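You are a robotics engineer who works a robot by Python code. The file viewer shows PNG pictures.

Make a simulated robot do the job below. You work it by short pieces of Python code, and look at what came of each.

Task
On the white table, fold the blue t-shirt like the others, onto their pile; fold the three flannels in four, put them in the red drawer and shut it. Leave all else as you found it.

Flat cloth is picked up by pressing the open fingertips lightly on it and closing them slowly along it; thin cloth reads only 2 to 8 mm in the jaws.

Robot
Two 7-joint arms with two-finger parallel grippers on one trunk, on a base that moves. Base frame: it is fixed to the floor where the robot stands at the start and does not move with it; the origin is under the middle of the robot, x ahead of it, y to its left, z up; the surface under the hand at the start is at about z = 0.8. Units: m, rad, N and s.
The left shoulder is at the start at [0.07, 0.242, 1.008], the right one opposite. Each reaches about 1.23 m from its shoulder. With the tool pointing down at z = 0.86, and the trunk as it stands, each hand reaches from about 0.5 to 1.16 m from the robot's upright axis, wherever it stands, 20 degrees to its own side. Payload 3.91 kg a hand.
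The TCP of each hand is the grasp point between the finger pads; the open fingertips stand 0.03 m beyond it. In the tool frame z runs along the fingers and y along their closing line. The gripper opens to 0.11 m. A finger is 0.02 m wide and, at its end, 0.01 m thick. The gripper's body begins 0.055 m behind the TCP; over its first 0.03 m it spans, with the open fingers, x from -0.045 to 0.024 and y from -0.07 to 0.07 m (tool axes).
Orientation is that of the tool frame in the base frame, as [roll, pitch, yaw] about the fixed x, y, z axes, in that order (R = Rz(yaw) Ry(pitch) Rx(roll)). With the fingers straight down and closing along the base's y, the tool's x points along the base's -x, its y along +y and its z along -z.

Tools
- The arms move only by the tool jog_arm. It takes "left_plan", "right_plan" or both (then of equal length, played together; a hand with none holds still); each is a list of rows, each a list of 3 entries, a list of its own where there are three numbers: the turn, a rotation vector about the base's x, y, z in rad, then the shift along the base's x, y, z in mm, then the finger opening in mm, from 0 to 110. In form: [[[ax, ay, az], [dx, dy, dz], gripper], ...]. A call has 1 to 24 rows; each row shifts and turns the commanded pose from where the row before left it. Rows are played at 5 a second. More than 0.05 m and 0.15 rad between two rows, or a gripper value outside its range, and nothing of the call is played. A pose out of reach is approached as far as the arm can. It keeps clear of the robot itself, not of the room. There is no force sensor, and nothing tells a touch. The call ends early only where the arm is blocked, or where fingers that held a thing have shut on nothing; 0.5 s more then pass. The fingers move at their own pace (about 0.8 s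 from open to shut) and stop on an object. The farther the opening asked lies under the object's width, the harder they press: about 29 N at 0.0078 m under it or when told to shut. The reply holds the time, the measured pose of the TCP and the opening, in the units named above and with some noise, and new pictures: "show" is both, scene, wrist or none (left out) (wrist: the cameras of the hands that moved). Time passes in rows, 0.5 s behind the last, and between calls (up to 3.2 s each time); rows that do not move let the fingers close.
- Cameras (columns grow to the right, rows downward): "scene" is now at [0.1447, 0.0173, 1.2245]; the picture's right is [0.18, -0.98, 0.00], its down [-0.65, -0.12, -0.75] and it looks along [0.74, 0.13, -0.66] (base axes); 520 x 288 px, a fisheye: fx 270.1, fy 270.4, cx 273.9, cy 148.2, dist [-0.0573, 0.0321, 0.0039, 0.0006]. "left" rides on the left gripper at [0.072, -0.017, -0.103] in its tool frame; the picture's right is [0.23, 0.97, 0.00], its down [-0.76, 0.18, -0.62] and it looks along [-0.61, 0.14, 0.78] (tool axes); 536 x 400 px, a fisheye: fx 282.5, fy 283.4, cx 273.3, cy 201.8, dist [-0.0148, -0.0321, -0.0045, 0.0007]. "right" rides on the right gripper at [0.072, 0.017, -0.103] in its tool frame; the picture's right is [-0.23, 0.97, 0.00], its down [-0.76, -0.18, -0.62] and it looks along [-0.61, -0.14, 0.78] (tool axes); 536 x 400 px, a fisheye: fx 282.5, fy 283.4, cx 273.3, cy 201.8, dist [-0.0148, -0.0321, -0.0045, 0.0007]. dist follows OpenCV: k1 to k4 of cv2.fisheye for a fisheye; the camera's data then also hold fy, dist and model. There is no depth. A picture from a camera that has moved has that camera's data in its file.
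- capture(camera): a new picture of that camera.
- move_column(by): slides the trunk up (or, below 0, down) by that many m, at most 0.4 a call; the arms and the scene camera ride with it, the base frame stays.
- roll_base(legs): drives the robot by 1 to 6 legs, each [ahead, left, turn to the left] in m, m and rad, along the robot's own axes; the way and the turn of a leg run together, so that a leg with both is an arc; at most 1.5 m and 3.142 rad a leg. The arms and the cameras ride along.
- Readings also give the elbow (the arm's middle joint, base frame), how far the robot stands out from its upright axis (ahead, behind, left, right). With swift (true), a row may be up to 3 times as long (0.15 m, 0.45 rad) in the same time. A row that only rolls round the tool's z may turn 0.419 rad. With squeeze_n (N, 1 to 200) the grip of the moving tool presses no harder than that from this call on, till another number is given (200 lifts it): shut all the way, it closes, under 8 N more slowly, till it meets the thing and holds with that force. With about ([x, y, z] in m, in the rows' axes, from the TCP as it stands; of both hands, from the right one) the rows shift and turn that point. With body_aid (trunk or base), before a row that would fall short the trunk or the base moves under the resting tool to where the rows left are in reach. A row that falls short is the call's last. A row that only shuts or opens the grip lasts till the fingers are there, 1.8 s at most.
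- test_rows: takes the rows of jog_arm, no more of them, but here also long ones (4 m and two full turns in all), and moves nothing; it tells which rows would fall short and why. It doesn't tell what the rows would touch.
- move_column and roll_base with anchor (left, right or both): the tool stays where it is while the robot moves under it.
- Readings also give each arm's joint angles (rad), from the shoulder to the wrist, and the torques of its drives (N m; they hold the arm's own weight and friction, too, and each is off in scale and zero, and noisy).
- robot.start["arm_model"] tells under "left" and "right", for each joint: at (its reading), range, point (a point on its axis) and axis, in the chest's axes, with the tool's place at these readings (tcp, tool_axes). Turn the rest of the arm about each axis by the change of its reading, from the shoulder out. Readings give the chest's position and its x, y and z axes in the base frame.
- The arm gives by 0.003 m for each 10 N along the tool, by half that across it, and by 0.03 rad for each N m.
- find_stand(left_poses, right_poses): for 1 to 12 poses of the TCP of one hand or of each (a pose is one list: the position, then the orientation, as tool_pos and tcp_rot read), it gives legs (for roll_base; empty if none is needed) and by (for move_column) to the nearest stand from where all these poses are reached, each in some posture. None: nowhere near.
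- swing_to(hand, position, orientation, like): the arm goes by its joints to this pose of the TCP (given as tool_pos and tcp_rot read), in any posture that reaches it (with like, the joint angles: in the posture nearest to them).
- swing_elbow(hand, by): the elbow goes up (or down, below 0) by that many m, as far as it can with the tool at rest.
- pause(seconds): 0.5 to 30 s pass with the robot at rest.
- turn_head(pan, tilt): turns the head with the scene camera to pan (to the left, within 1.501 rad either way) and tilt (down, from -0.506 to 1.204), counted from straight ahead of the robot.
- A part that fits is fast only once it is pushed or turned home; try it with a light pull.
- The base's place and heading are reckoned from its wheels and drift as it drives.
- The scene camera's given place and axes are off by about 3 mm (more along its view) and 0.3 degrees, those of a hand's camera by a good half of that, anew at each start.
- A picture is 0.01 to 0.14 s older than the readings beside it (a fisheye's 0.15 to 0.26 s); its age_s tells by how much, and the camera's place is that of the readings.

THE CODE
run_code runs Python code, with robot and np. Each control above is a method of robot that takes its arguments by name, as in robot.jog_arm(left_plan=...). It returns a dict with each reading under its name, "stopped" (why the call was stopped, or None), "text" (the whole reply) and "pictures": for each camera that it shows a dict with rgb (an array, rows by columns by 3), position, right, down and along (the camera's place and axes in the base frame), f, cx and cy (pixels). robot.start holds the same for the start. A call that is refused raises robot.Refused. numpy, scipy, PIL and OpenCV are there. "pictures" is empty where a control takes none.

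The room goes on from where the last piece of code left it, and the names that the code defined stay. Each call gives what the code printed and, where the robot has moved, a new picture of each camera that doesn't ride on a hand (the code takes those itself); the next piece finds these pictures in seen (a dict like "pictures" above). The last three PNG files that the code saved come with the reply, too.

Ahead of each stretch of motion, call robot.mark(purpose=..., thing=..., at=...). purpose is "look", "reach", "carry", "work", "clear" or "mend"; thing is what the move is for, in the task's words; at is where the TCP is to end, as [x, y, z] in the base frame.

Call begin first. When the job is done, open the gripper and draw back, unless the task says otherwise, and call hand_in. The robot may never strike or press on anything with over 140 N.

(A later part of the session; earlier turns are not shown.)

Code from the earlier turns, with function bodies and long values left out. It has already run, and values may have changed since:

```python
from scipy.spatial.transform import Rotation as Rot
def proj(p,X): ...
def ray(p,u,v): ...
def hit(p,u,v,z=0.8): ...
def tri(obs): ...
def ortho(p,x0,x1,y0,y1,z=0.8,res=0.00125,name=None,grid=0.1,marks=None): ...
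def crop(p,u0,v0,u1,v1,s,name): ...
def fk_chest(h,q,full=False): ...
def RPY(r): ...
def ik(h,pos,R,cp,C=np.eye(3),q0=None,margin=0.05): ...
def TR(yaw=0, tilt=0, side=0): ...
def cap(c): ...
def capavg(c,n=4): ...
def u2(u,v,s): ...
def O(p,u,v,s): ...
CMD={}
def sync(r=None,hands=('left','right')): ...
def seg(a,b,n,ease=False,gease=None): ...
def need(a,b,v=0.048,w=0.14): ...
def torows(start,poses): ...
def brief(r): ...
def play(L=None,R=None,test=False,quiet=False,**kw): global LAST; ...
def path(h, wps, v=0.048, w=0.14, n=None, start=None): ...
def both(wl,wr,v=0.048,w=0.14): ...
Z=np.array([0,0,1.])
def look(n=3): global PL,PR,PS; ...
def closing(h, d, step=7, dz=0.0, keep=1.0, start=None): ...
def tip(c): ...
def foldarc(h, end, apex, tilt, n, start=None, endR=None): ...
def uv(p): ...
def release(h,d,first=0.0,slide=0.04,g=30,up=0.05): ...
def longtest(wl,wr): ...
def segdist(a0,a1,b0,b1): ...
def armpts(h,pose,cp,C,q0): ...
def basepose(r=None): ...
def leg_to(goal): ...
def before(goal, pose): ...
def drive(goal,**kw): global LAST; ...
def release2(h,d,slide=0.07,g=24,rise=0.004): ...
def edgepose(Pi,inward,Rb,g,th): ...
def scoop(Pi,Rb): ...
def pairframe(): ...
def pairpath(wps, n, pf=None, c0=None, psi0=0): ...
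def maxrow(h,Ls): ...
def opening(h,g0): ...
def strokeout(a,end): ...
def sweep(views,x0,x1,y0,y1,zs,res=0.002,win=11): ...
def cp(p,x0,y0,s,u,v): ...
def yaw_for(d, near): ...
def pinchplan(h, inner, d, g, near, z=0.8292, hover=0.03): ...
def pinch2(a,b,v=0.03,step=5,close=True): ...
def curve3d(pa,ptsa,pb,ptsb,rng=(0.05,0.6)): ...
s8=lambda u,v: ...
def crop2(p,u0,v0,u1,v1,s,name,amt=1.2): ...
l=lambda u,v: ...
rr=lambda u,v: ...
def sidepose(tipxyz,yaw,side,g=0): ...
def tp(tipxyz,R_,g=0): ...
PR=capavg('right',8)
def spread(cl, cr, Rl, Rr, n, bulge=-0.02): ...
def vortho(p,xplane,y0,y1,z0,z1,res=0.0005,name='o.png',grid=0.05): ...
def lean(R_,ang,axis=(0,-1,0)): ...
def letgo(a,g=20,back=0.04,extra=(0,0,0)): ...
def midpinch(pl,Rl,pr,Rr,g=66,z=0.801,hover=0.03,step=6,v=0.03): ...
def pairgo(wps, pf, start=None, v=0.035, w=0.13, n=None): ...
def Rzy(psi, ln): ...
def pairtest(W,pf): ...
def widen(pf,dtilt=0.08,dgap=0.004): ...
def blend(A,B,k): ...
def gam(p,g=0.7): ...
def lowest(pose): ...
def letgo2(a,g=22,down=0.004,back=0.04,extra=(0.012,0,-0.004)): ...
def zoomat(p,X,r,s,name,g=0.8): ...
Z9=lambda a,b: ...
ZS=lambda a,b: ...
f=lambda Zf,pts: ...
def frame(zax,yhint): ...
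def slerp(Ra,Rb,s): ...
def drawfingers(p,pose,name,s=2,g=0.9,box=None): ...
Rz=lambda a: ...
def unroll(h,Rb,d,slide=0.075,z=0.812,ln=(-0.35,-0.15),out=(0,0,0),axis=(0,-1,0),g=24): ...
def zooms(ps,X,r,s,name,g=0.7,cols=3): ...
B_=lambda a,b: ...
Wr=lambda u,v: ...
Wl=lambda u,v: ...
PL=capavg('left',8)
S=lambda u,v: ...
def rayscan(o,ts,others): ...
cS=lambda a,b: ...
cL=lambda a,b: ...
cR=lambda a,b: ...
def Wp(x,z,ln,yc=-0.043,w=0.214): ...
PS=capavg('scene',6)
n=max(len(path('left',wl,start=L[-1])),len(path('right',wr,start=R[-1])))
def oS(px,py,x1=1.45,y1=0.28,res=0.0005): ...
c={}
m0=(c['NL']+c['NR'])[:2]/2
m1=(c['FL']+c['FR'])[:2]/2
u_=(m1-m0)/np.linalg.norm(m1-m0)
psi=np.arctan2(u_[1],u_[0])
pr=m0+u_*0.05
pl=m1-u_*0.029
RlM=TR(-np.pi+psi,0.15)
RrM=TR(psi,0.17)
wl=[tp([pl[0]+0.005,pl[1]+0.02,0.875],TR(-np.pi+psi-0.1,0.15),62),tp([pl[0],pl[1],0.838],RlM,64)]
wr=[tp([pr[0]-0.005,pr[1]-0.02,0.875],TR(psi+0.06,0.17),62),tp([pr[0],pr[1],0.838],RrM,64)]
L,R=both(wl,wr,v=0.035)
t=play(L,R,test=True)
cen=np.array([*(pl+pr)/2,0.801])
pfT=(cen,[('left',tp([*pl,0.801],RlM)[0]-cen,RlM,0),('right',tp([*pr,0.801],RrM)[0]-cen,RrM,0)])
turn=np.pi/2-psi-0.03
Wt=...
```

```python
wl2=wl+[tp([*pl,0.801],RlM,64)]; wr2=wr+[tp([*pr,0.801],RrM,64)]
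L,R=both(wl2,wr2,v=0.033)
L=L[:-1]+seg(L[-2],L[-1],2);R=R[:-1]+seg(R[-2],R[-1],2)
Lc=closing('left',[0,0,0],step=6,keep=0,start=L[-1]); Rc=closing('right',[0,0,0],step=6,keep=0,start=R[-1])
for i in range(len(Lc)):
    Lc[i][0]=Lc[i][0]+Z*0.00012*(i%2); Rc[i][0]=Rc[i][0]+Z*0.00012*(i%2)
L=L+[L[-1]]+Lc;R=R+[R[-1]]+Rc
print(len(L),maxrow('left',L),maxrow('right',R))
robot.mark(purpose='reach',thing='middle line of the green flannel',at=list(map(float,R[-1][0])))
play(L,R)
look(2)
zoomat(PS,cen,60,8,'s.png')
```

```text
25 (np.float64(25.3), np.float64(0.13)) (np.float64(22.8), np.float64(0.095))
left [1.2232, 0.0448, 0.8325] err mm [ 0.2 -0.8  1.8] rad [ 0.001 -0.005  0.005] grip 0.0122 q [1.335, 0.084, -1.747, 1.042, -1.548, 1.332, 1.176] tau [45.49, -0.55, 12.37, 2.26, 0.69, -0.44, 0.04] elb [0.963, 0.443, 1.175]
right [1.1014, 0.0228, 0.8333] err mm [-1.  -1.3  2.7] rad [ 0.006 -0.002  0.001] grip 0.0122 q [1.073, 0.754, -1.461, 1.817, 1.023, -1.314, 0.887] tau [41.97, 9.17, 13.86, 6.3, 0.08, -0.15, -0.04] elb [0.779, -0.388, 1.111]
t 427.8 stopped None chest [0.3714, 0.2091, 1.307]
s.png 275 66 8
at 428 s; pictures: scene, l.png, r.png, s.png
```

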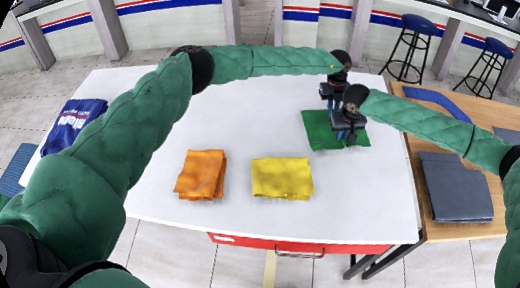

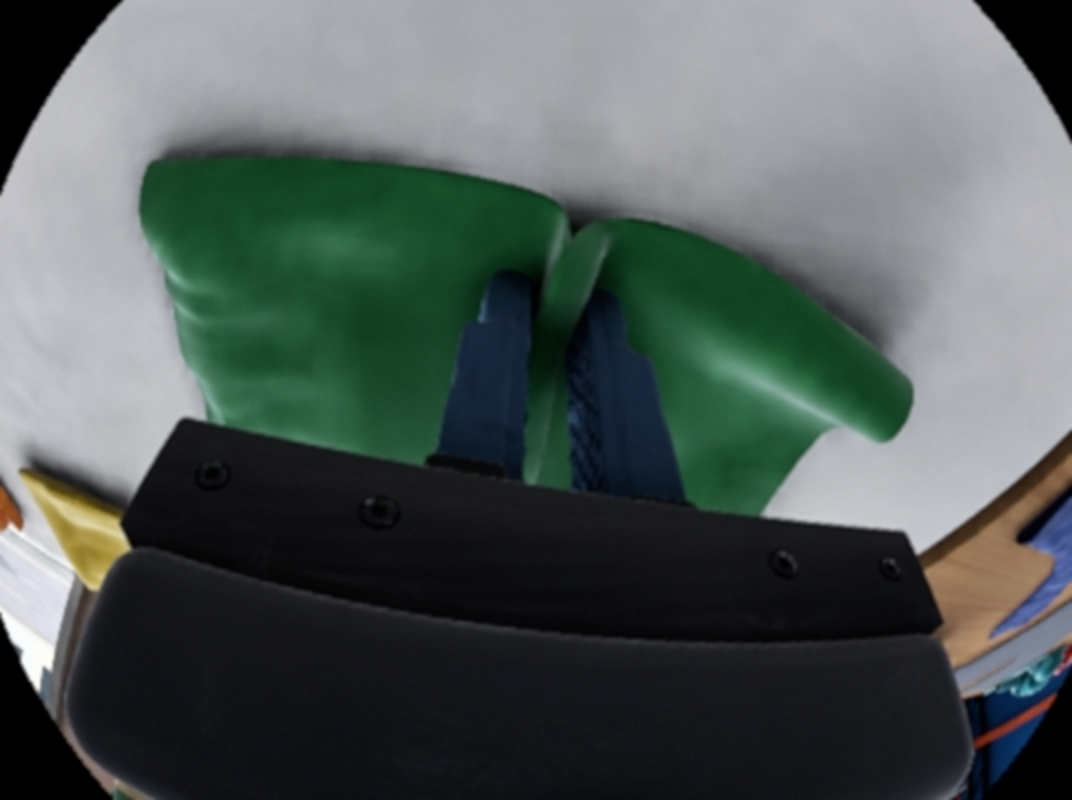

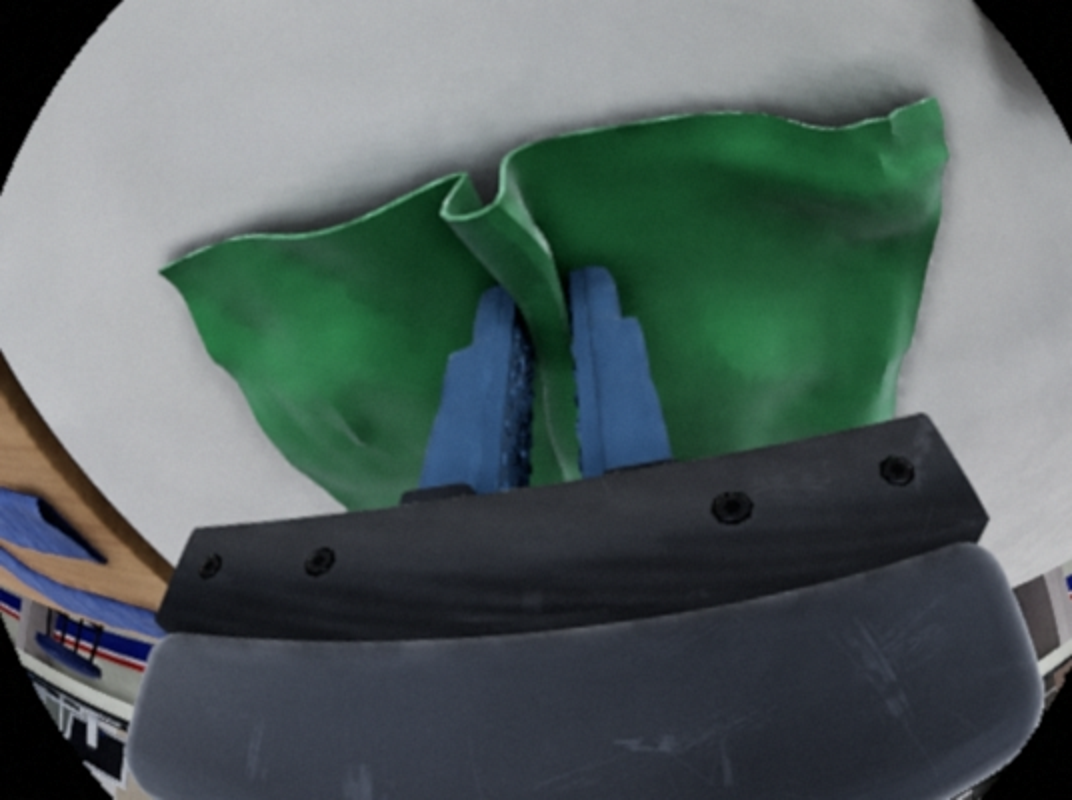

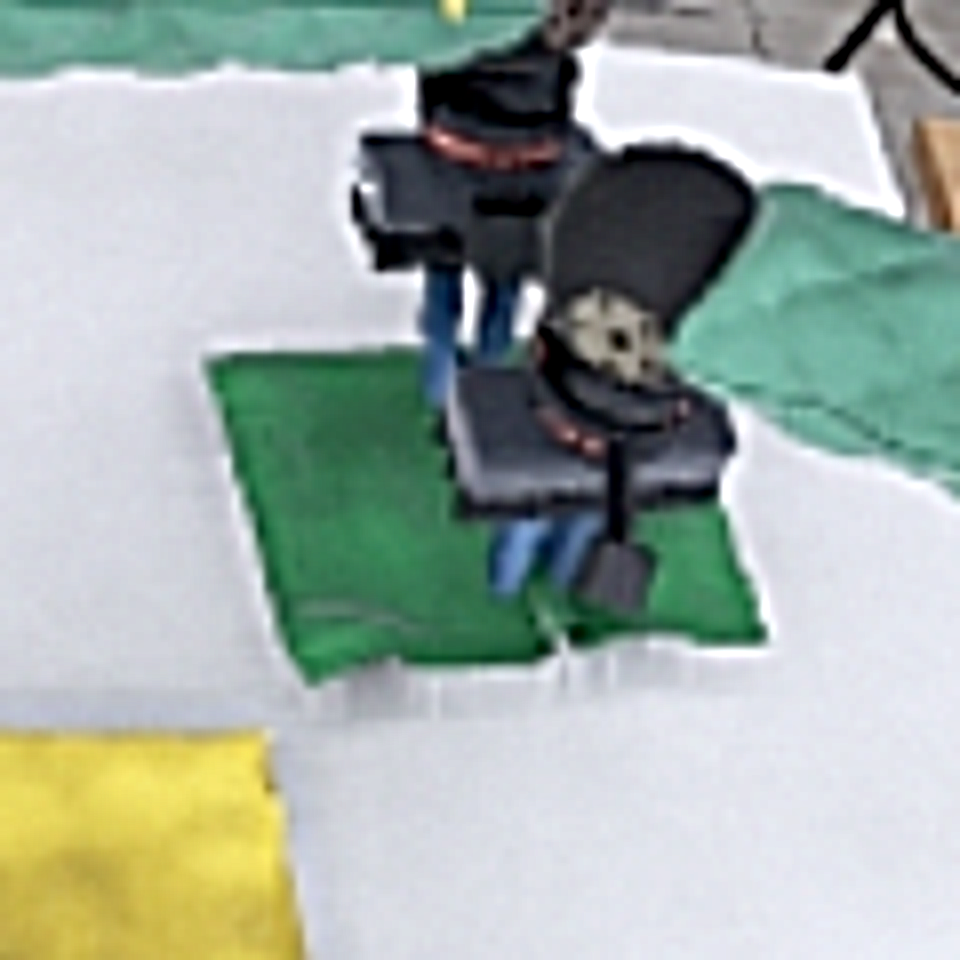

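```python
PF=pairframe(); PF2=widen(PF,dtilt=0.06,dgap=0.004)
cen=PF[0]
W1=[(cen+[0,0,0.135],Rzy(0.1,0)),([1.02,0.0,0.975],Rzy(turn*0.6,0.3)),([0.84,-0.025,0.965],Rzy(turn,0.9))]
L1,R1,e1=pairgo(W1,PF); L2,R2,e2=pairgo(W1,PF2)
L=blend(L1,L2,5); R=blend(R1,R2,5)
print(len(L),maxrow('left',L),maxrow('right',R))
t=play(L,R,test=True)
if 'every row' in t['text']:
    robot.mark(purpose='work',thing='green flannel: second fold',at=list(map(float,R[-1][0])))
    play(L,R)
```

```text
19 (np.float64(28.9), np.float64(0.122)) (np.float64(28.6), np.float64(0.122))
every row is in reach
left [0.8638, 0.0389, 0.9807] err mm [-0.4 -0.8 -1. ] rad [-0.004 -0.     0.006] grip 0.011 q [1.337, 0.33, -1.696, 1.805, -0.908, 1.288, 2.976] tau [43.13, 2.92, 18.47, 4.97, 1.37, 0.49, -0.03] elb [0.95, 0.575, 1.181]
right [0.86, -0.0909, 0.9854] err mm [-1.7 -0.6  0.7] rad [0.008 0.005 0.003] grip 0.0038 q [1.1, 1.077, -1.403, 2.023, 2.117, -1.775, -0.487] tau [37.11, 15.52, 15.34, 5.29, 0.8, -1.1, -0.23] elb [0.664, -0.5, 1.182]
t 432.1 stopped None chest [0.3707, 0.2083, 1.3068]
at 432 s; pictures: scene
```

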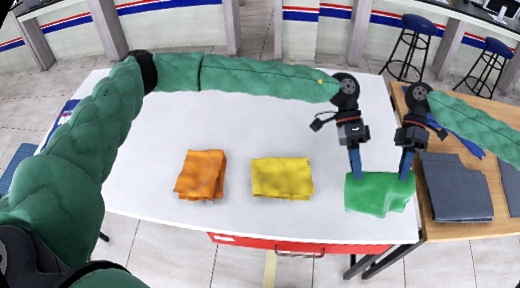

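```python
look(3)
zoomat(PS,[0.84,-0.02,0.9],70,7,'s.png')
```

```text
s.png 299 121 7
at 434 s; pictures: l.png, r.png, s.png
```

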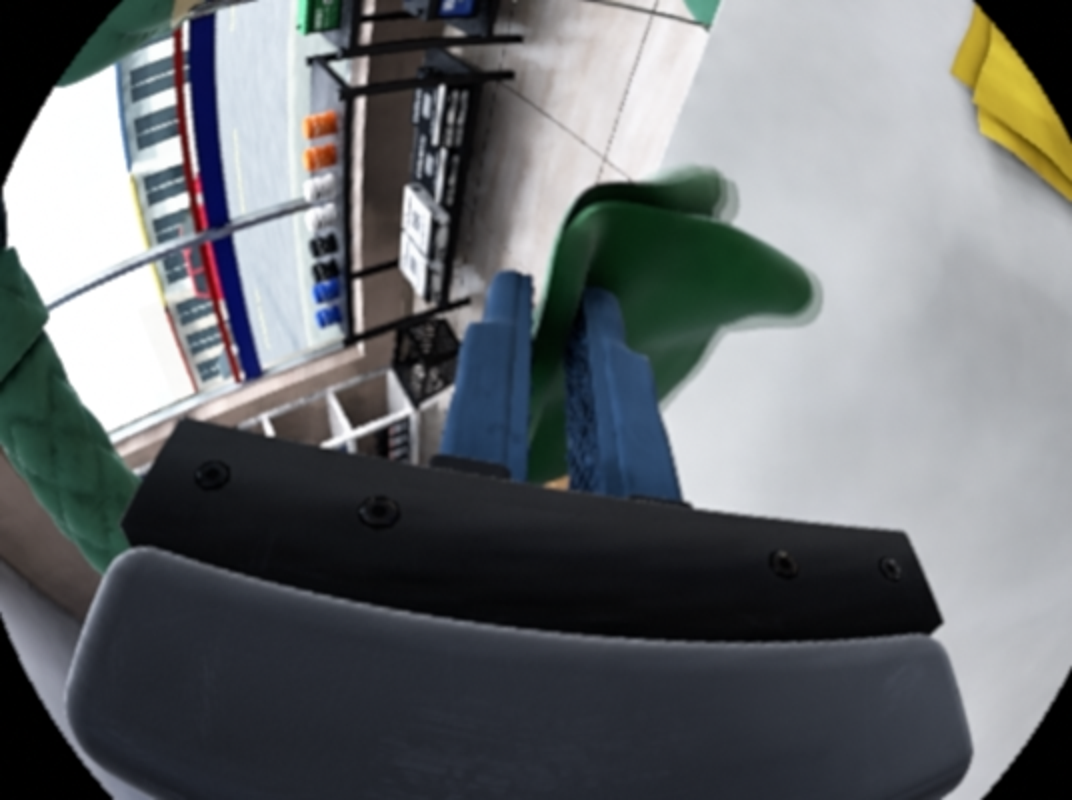

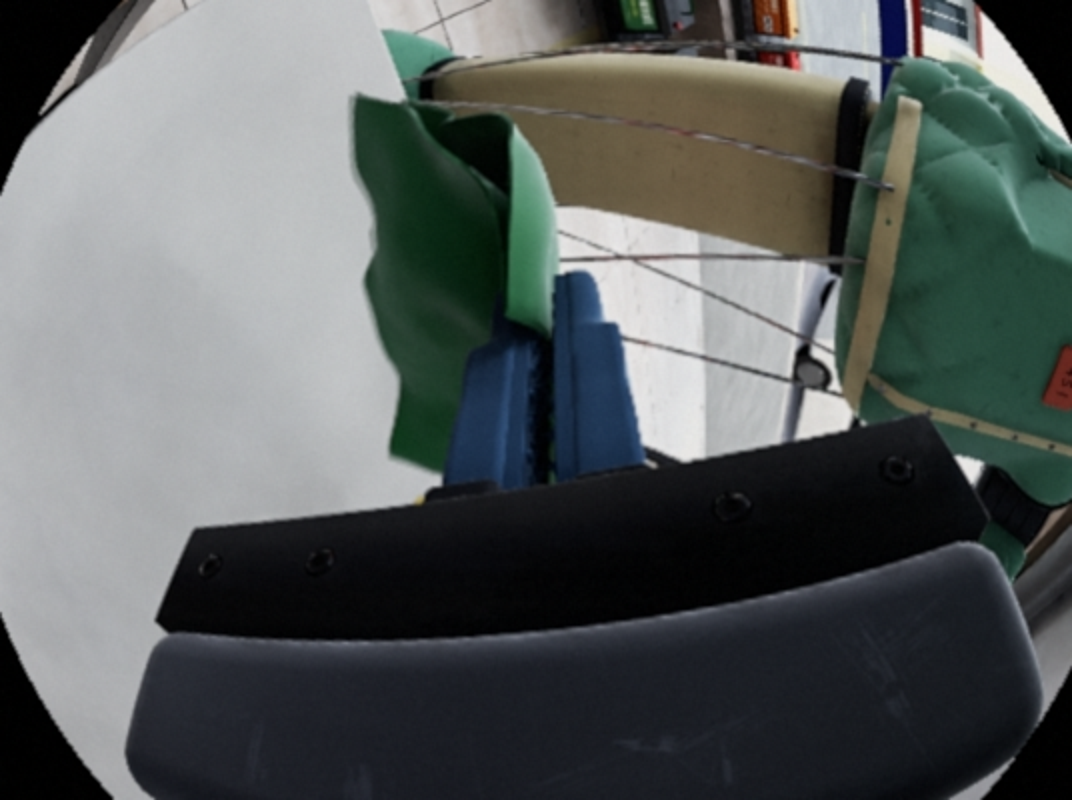

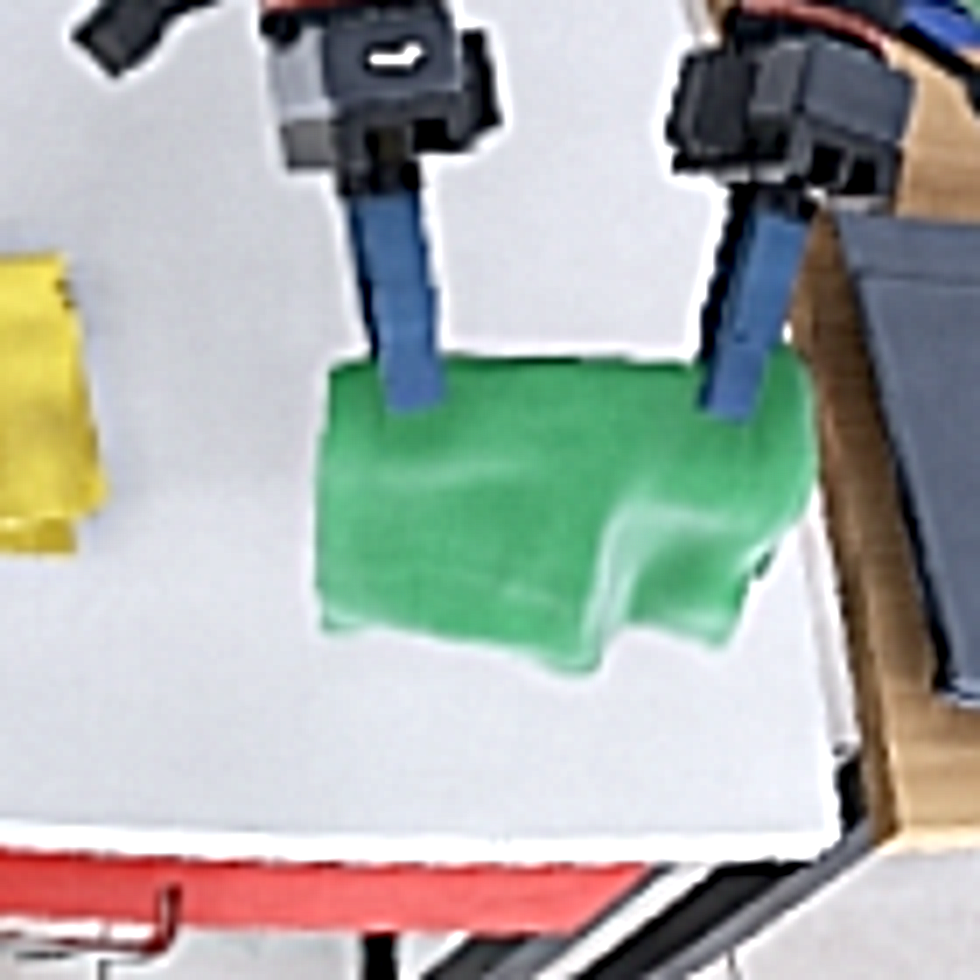

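```python
Rt=Rzy(turn,0.9); y0=-0.025
W2=[([0.825,y0,0.925],Rt),([0.88,y0,0.885],Rt),([0.935,y0,0.85],Rt),([0.985,y0,0.826],Rt)]
L,R,e3=pairgo(W2,PF2,start=e2,v=0.028)
print(len(L),maxrow('left',L),lowest(L[-1]),lowest(R[-1]))
t=play(L,R,test=True)
if 'every row' in t['text']:
    robot.mark(purpose='carry',thing='green flannel: lay it down folded',at=list(map(float,R[-1][0])))
    play(L,R)
    look(3)
    zoomat(PS,[0.93,-0.03,0.81],60,8,'s.png')
```

```text
10 (np.float64(25.5), np.float64(0.0)) (np.float64(0.8174), np.float64(0.8153)) (np.float64(0.8216), np.float64(0.8184))
every row is in reach
left [1.0089, 0.0386, 0.8406] err mm [-0.3 -1.1 -2.1] rad [-0.002  0.002  0.005] grip 0.011 q [1.234, 0.211, -1.738, 1.316, -0.923, 1.452, 2.644] tau [48.09, 1.74, 16.24, 4.77, 1.03, 0.4, 0.12] elb [0.944, 0.512, 1.124]
right [1.0055, -0.091, 0.8459] err mm [-1.2 -0.7  0.2] rad [0.006 0.005 0.001] grip 0.0038 q [1.056, 0.822, -1.454, 1.536, 1.979, -1.82, -0.737] tau [47.64, 14.31, 16.75, 6.33, 0.3, -1.05, -0.15] elb [0.754, -0.415, 1.117]
t 436.5 stopped None chest [0.3735, 0.2084, 1.3072]
s.png 300 121 8
at 437 s; pictures: scene, l.png, r.png, s.png
```

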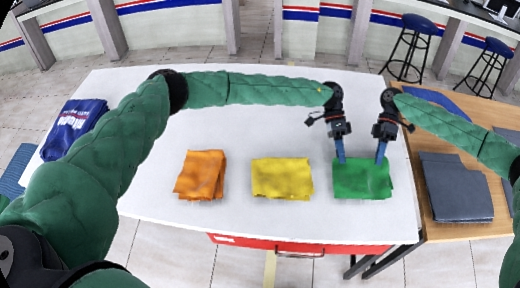

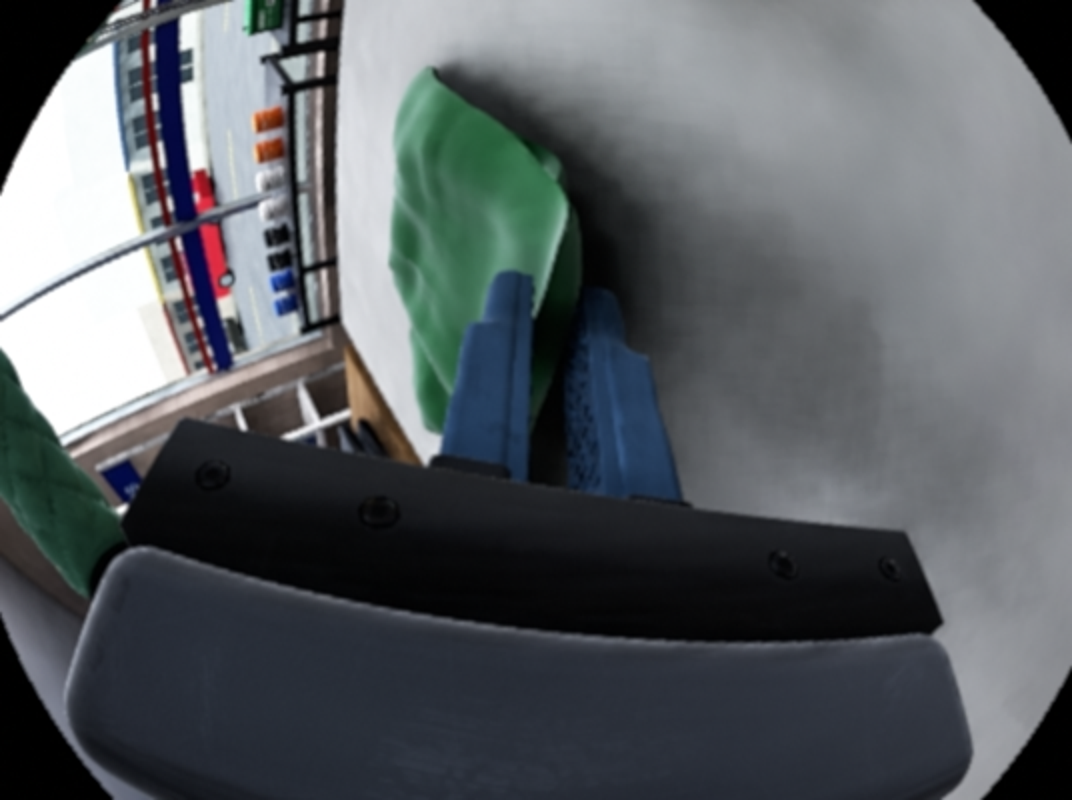

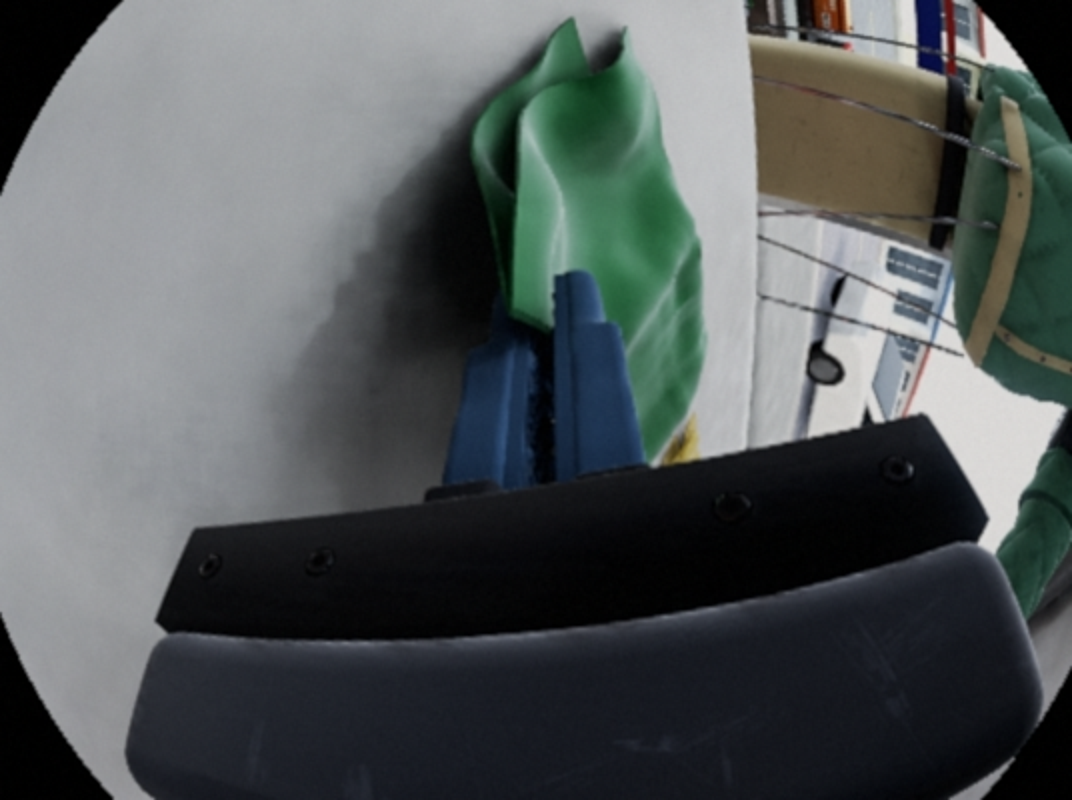

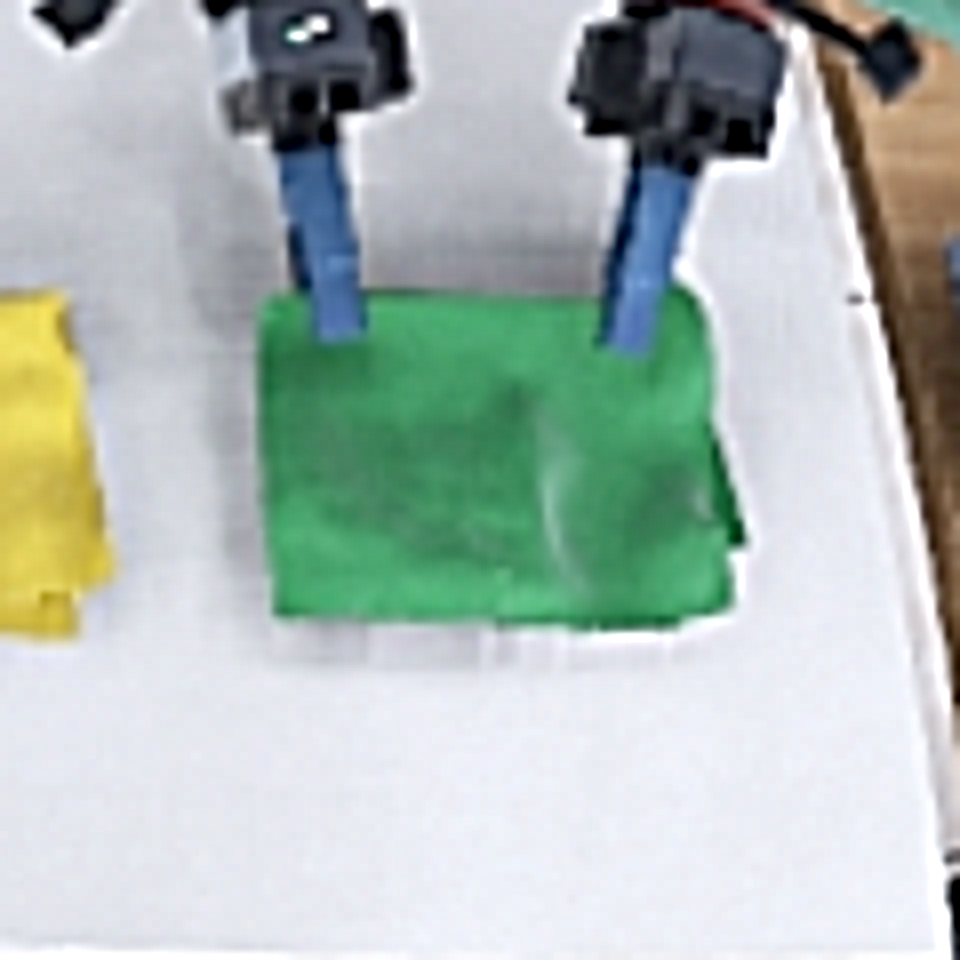

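```python
L=letgo2(CMD['left']); R=letgo2(CMD['right'])
wl=[tp([1.06,0.14,0.93],lean(TR(-np.pi/2,0.2),-0.55),40),tp([1.10,0.36,1.0],TR(-np.pi/2,0.2),56)]
wr=[tp([1.05,-0.06,0.92],lean(TR(np.pi/2,0.15),-0.5),34),tp([1.0,0.04,0.97],lean(TR(np.pi/2-0.03,0.1),0.15),44)]
n=max(len(path('left',wl,start=L[-1])),len(path('right',wr,start=R[-1])))
L+=path('left',wl,start=L[-1],n=n); R+=path('right',wr,start=R[-1],n=n)
print(len(L),maxrow('left',L),maxrow('right',R))
t=play(L,R,test=True)
if 'every row' in t['text']:
    robot.mark(purpose='clear',thing='green flannel',at=list(map(float,R[-1][0])))
    play(L,R)
    look(4); PSa,PLa,PRa=PS,PL,PR
```

```text
14 (np.float64(46.2), np.float64(0.11)) (np.float64(27.2), np.float64(0.132))
every row is in reach
left [1.0988, 0.3661, 1.029] err mm [-1.2  0.1 -0.4] rad [-0.002  0.     0.003] grip 0.056 q [1.602, 0.859, -1.775, 1.922, -1.525, 1.21, 2.649] tau [39.68, 0.79, 18.78, 1.4, 0.8, -0.3, 0.05] elb [0.831, 0.825, 1.312]
right [0.9928, 0.0359, 0.9999] err mm [-2.7 -1.1  0.4] rad [0.003 0.004 0.001] grip 0.0428 q [1.246, 0.897, -1.442, 2.182, 1.218, -1.433, -0.305] tau [41.47, 6.2, 16.94, 5.2, 0.12, -0.01, -0.2] elb [0.755, -0.443, 1.195]
t 440.6 stopped None chest [0.3709, 0.2126, 1.3067]
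at 441 s; pictures: scene, l.png, r.png, s.png
```

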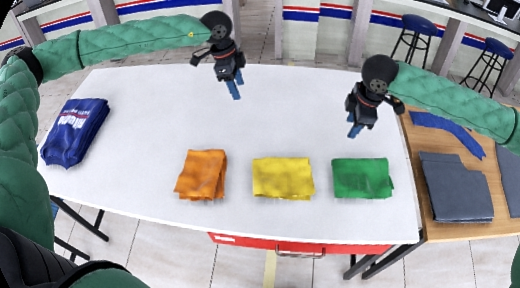

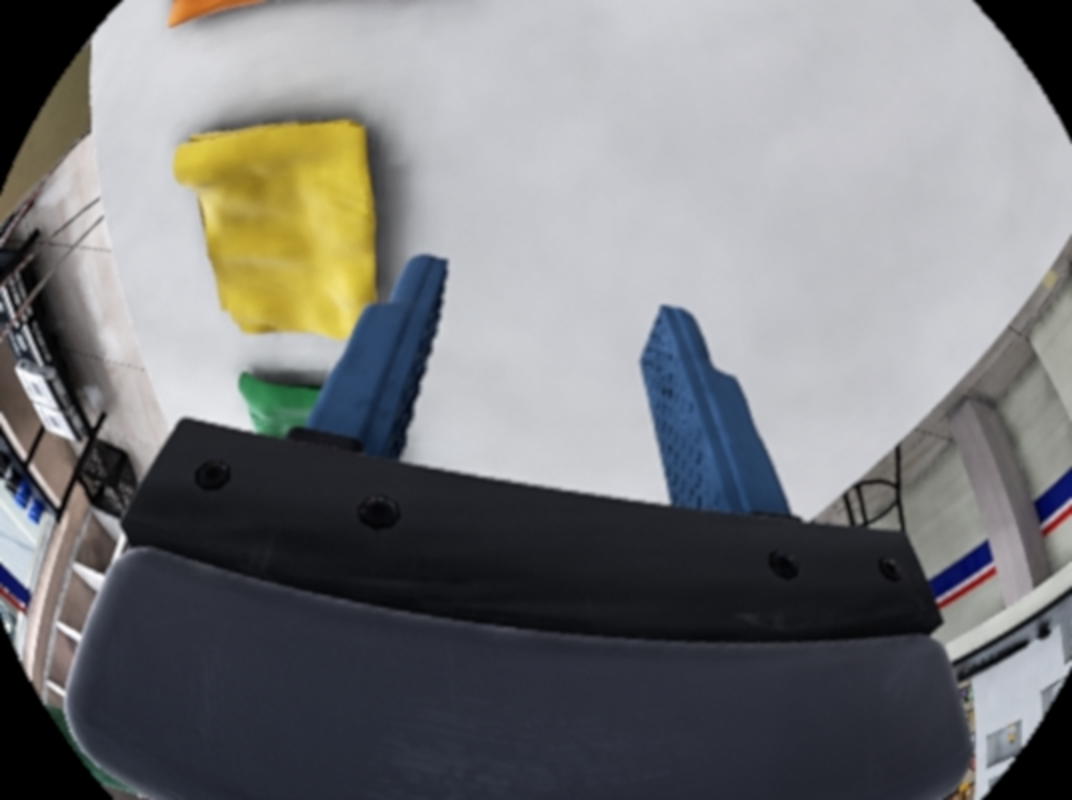

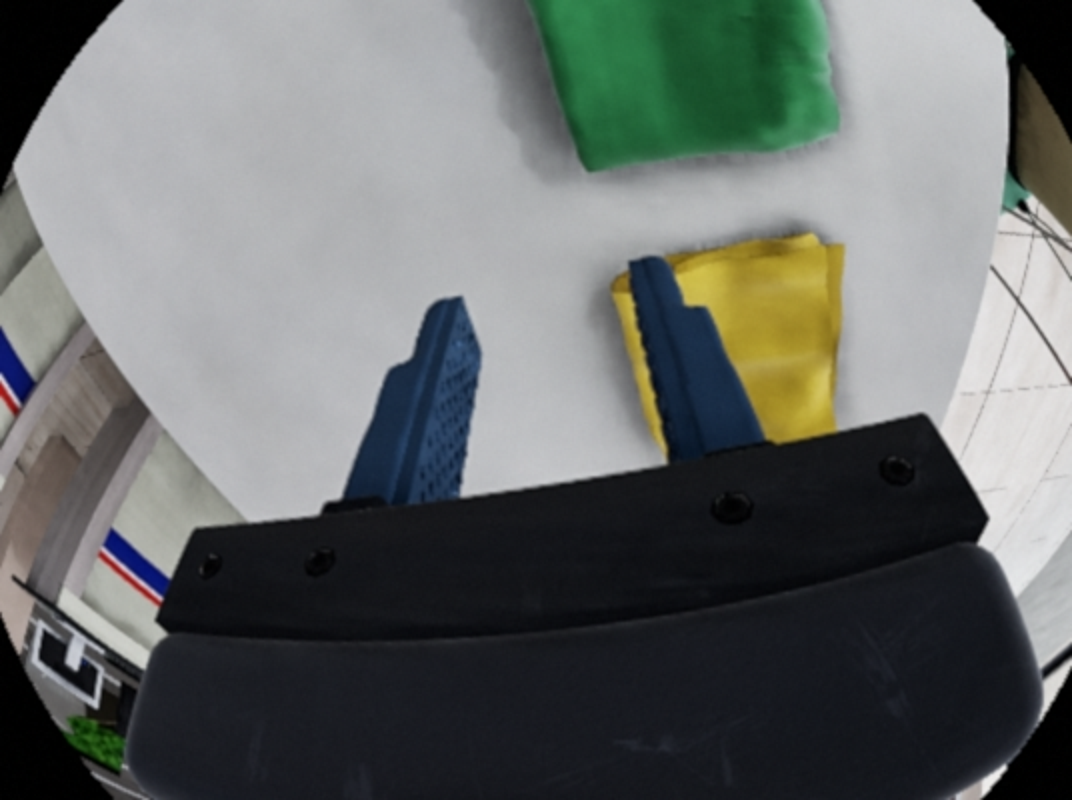

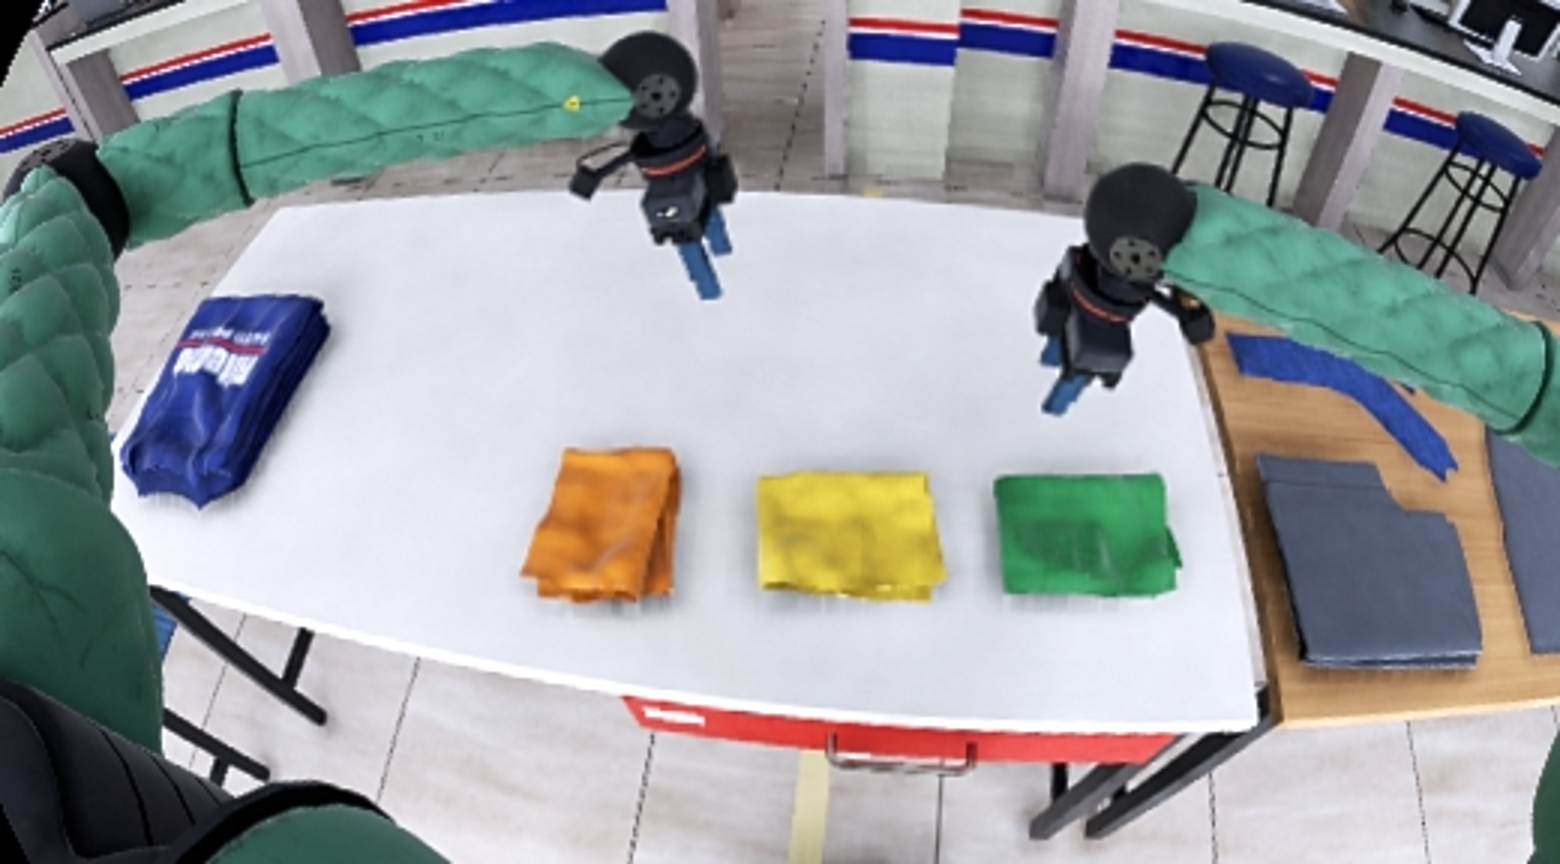

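```python
def P6(pose): return [*map(float,pose[0]),*map(float,Rot.from_matrix(pose[1]).as_euler('xyz'))]
Rh=lean(TR(np.pi/2-0.035,0),0.65)
RlP=TR(-np.pi/2-0.035,0.17); RrP=TR(np.pi/2-0.035,0.17)
for xo in (0.42,0.36):
    rp=[tp([0.71,0.13,0.68],Rh),tp([xo,0.14,0.68],Rh),tp([0.99,-0.085,0.80],RrP),tp([1.0,0.44,0.80],RrP),tp([0.57,0.04,0.67],lean(RrP,0.55))]
    lp=[tp([0.99,0.04,0.80],RlP),tp([1.0,0.52,0.80],RlP),tp([0.57,0.16,0.67],lean(RlP,0.55))]
    r=robot.find_stand(left_poses=[P6(p) for p in lp],right_poses=[P6(p) for p in rp]); print(r['text'])
crop2(gam(PS,0.9),195,220,405,275,7,'s.png')
```

```text
legs: [[0.075, 0.15, 0.0]]
by: 0.0
legs: [[0.075, 0.15, 0.0]]
by: 0.0
at 441 s; pictures: scene, s.png
```

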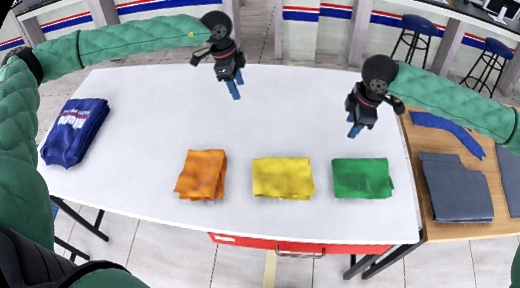

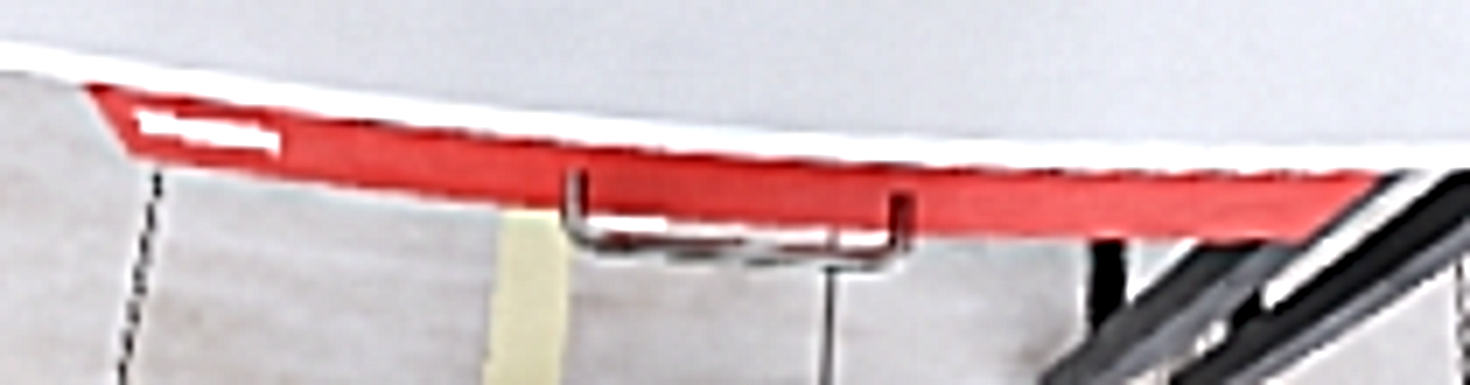

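```python
def emu(b,wl,wr):
    d=np.array([*(basepose()[:2]-np.array(b)),0])
    sh=lambda W:None if W is None else [[w[0]+d,w[1],w[2]] for w in W]
    return longtest(sh(wl),sh(wr))
for b in [(0.04,0.22),(0.04,0.28),(0.0,0.22),(0.08,0.28)]:
    print('== base',b)
    emu(b,None,[tp([0.64,0.12,0.85],Rh),tp([0.71,0.12,0.68],Rh),tp([0.55,0.125,0.68],Rh),tp([0.47,0.128,0.68],Rh),tp([0.42,0.13,0.68],Rh),tp([0.38,0.13,0.68],Rh),tp([0.34,0.13,0.68],Rh)])
    emu(b,[tp([0.9,0.06,0.9],RlP),tp([1.0,0.04,0.80],RlP),tp([1.0,0.27,0.80],RlP),tp([1.02,0.52,0.80],RlP),tp([0.65,0.2,0.85],RlP),tp([0.55,0.16,0.67],lean(RlP,0.55))],
          [tp([0.9,-0.08,0.9],RrP),tp([1.0,-0.085,0.80],RrP),tp([1.0,0.15,0.80],RrP),tp([1.02,0.44,0.80],RrP),tp([0.65,0.08,0.85],RrP),tp([0.55,0.04,0.67],lean(RrP,0.55))])
```

```text
== base (0.04, 0.22)
every row is in reach
left hand would fall short: row 6 (row 6: joint 5, 7 at its end (1 is at the shoulder); short by 0.046 m and 0.122 rad; another posture of the arm reaches the last pose; with body_aid the robot looks for a place from which the rows are in reach)
right hand would fall short: row 4 (row 4: joint 2 at its end (1 is at the shoulder); short by 0.006 m and 0.0 rad; another posture of the arm reaches the last pose; with body_aid the robot looks for a place from which the rows are in reach)
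== base (0.04, 0.28)
every row is in reach
left hand would fall short: row 6 (row 6: joint 5, 7 at its end (1 is at the shoulder); short by 0.051 m and 0.122 rad; another posture of the arm reaches the last pose; with body_aid the robot looks for a place from which the rows are in reach)
== base (0.0, 0.22)
every row is in reach
left hand would fall short: row 6 (row 6: joint 5, 7 at its end (1 is at the shoulder); short by 0.034 m and 0.087 rad; another posture of the arm reaches the last pose; with body_aid the robot looks for a place from which the rows are in reach)
right hand would fall short: row 4 (row 4: the arm is stretched; short by 0.091 m and 0.0 rad; another posture of the arm reaches the last pose; with body_aid the robot looks for a place from which the rows are in reach)
== base (0.08, 0.28)
every row is in reach
left hand would fall short: row 6 (row 6: joint 5, 7 at its end (1 is at the shoulder); short by 0.064 m and 0.157 rad; another posture of the arm reaches the last pose; with body_aid the robot looks for a place from which the rows are in reach)
at 441 s; pictures: scene
```

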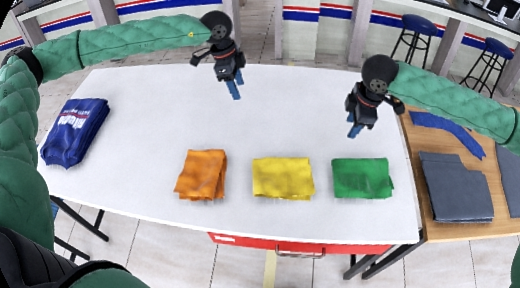

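```python
robot.mark(purpose='reach',thing='red drawer handle',at=[0.70,0.13,0.70])
drive([0.07,0.26,-0.035])
look(4)
```

```text
base [0.0705, 0.2633, -0.03] None
left [0.8071, 0.4192, 1.0294] err mm [-1.2  0.1 -0.4] rad [0. 0. 0.] grip 0.056 q [1.602, 0.86, -1.775, 1.923, -1.527, 1.21, 2.649] tau [38.96, 0.78, 18.67, 1.28, 0.72, -0.52, 0.07] elb [0.539, 0.877, 1.312]
right [0.7027, 0.0884, 1.0009] err mm [-2.  -1.1  0.4] rad [0. 0. 0.] grip 0.0428 q [1.246, 0.897, -1.44, 2.182, 1.218, -1.435, -0.305] tau [41.44, 5.25, 15.75, 6.27, 0.11, 0.03, -0.2] elb [0.468, -0.392, 1.196]
t 443.1 stopped None chest [0.0801, 0.2626, 1.3068]
at 443 s; pictures: scene, l.png, r.png, s.png
```

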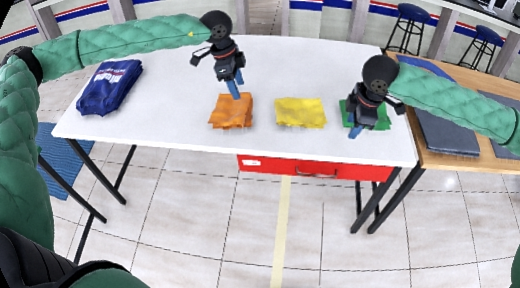

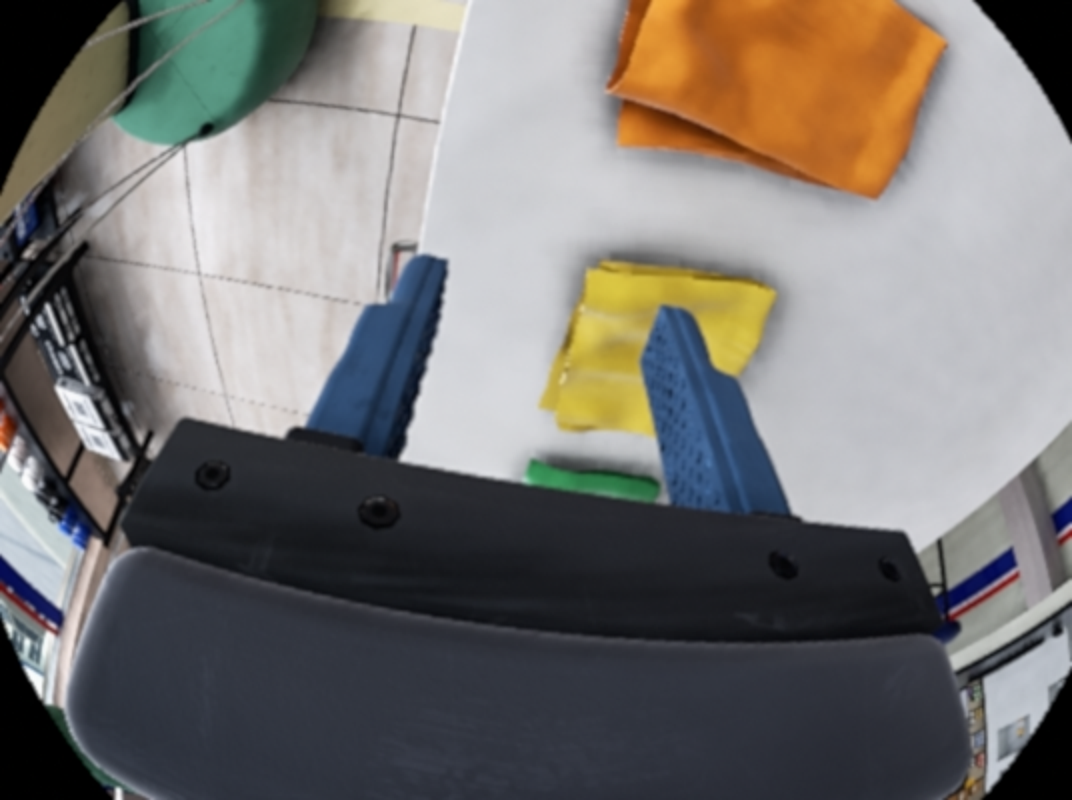

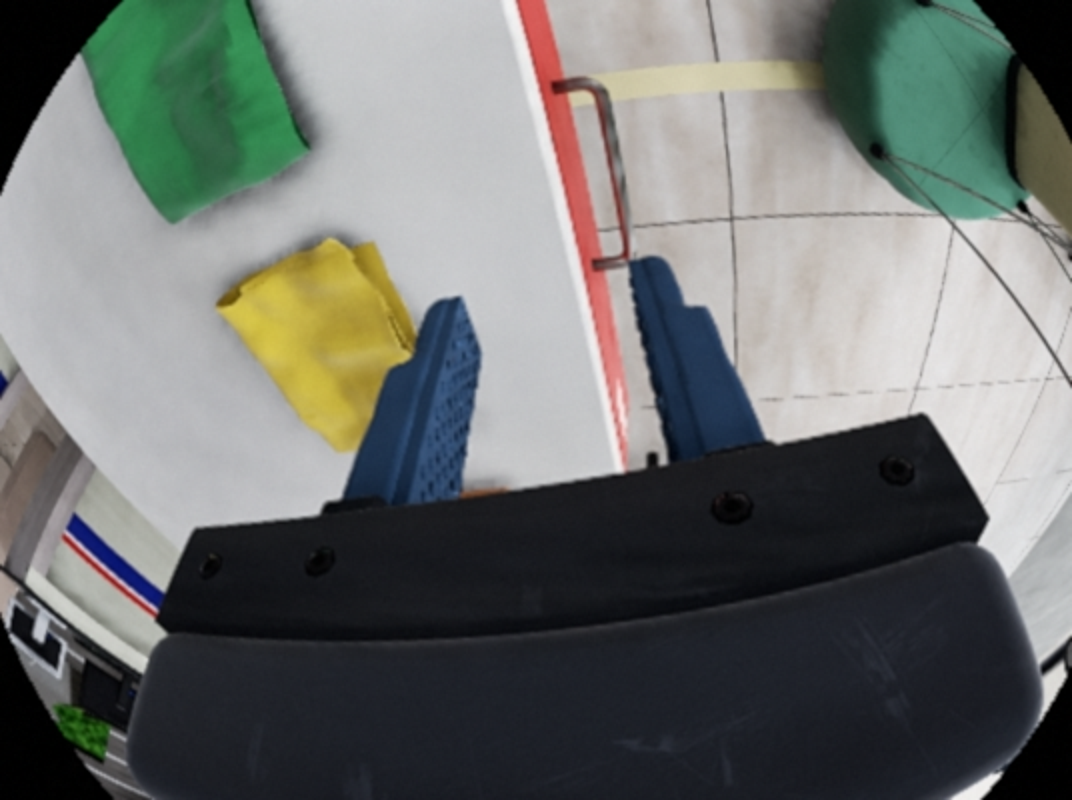

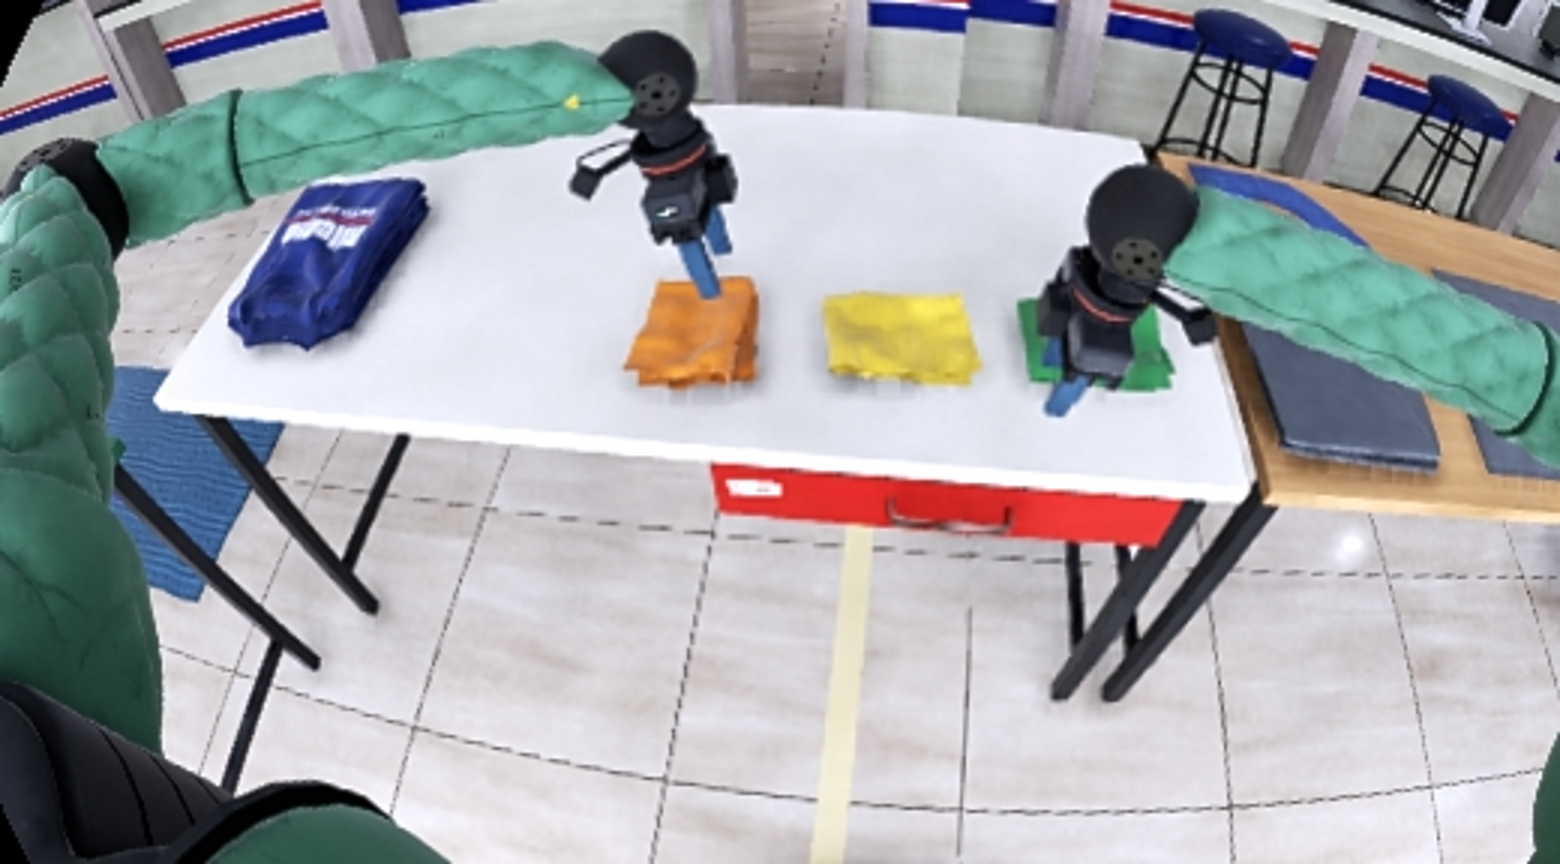

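```python
PSb,PLb,PRb=PS,PL,PR
crop2(gam(PS,0.7),230,145,405,190,8,'s.png')
crop2(gam(PR,0.8),255,20,335,150,8,'r.png')
crop2(gam(PL,0.8),180,105,230,155,12,'l.png')
```

```text
at 443 s; pictures: s.png, r.png, l.png
```

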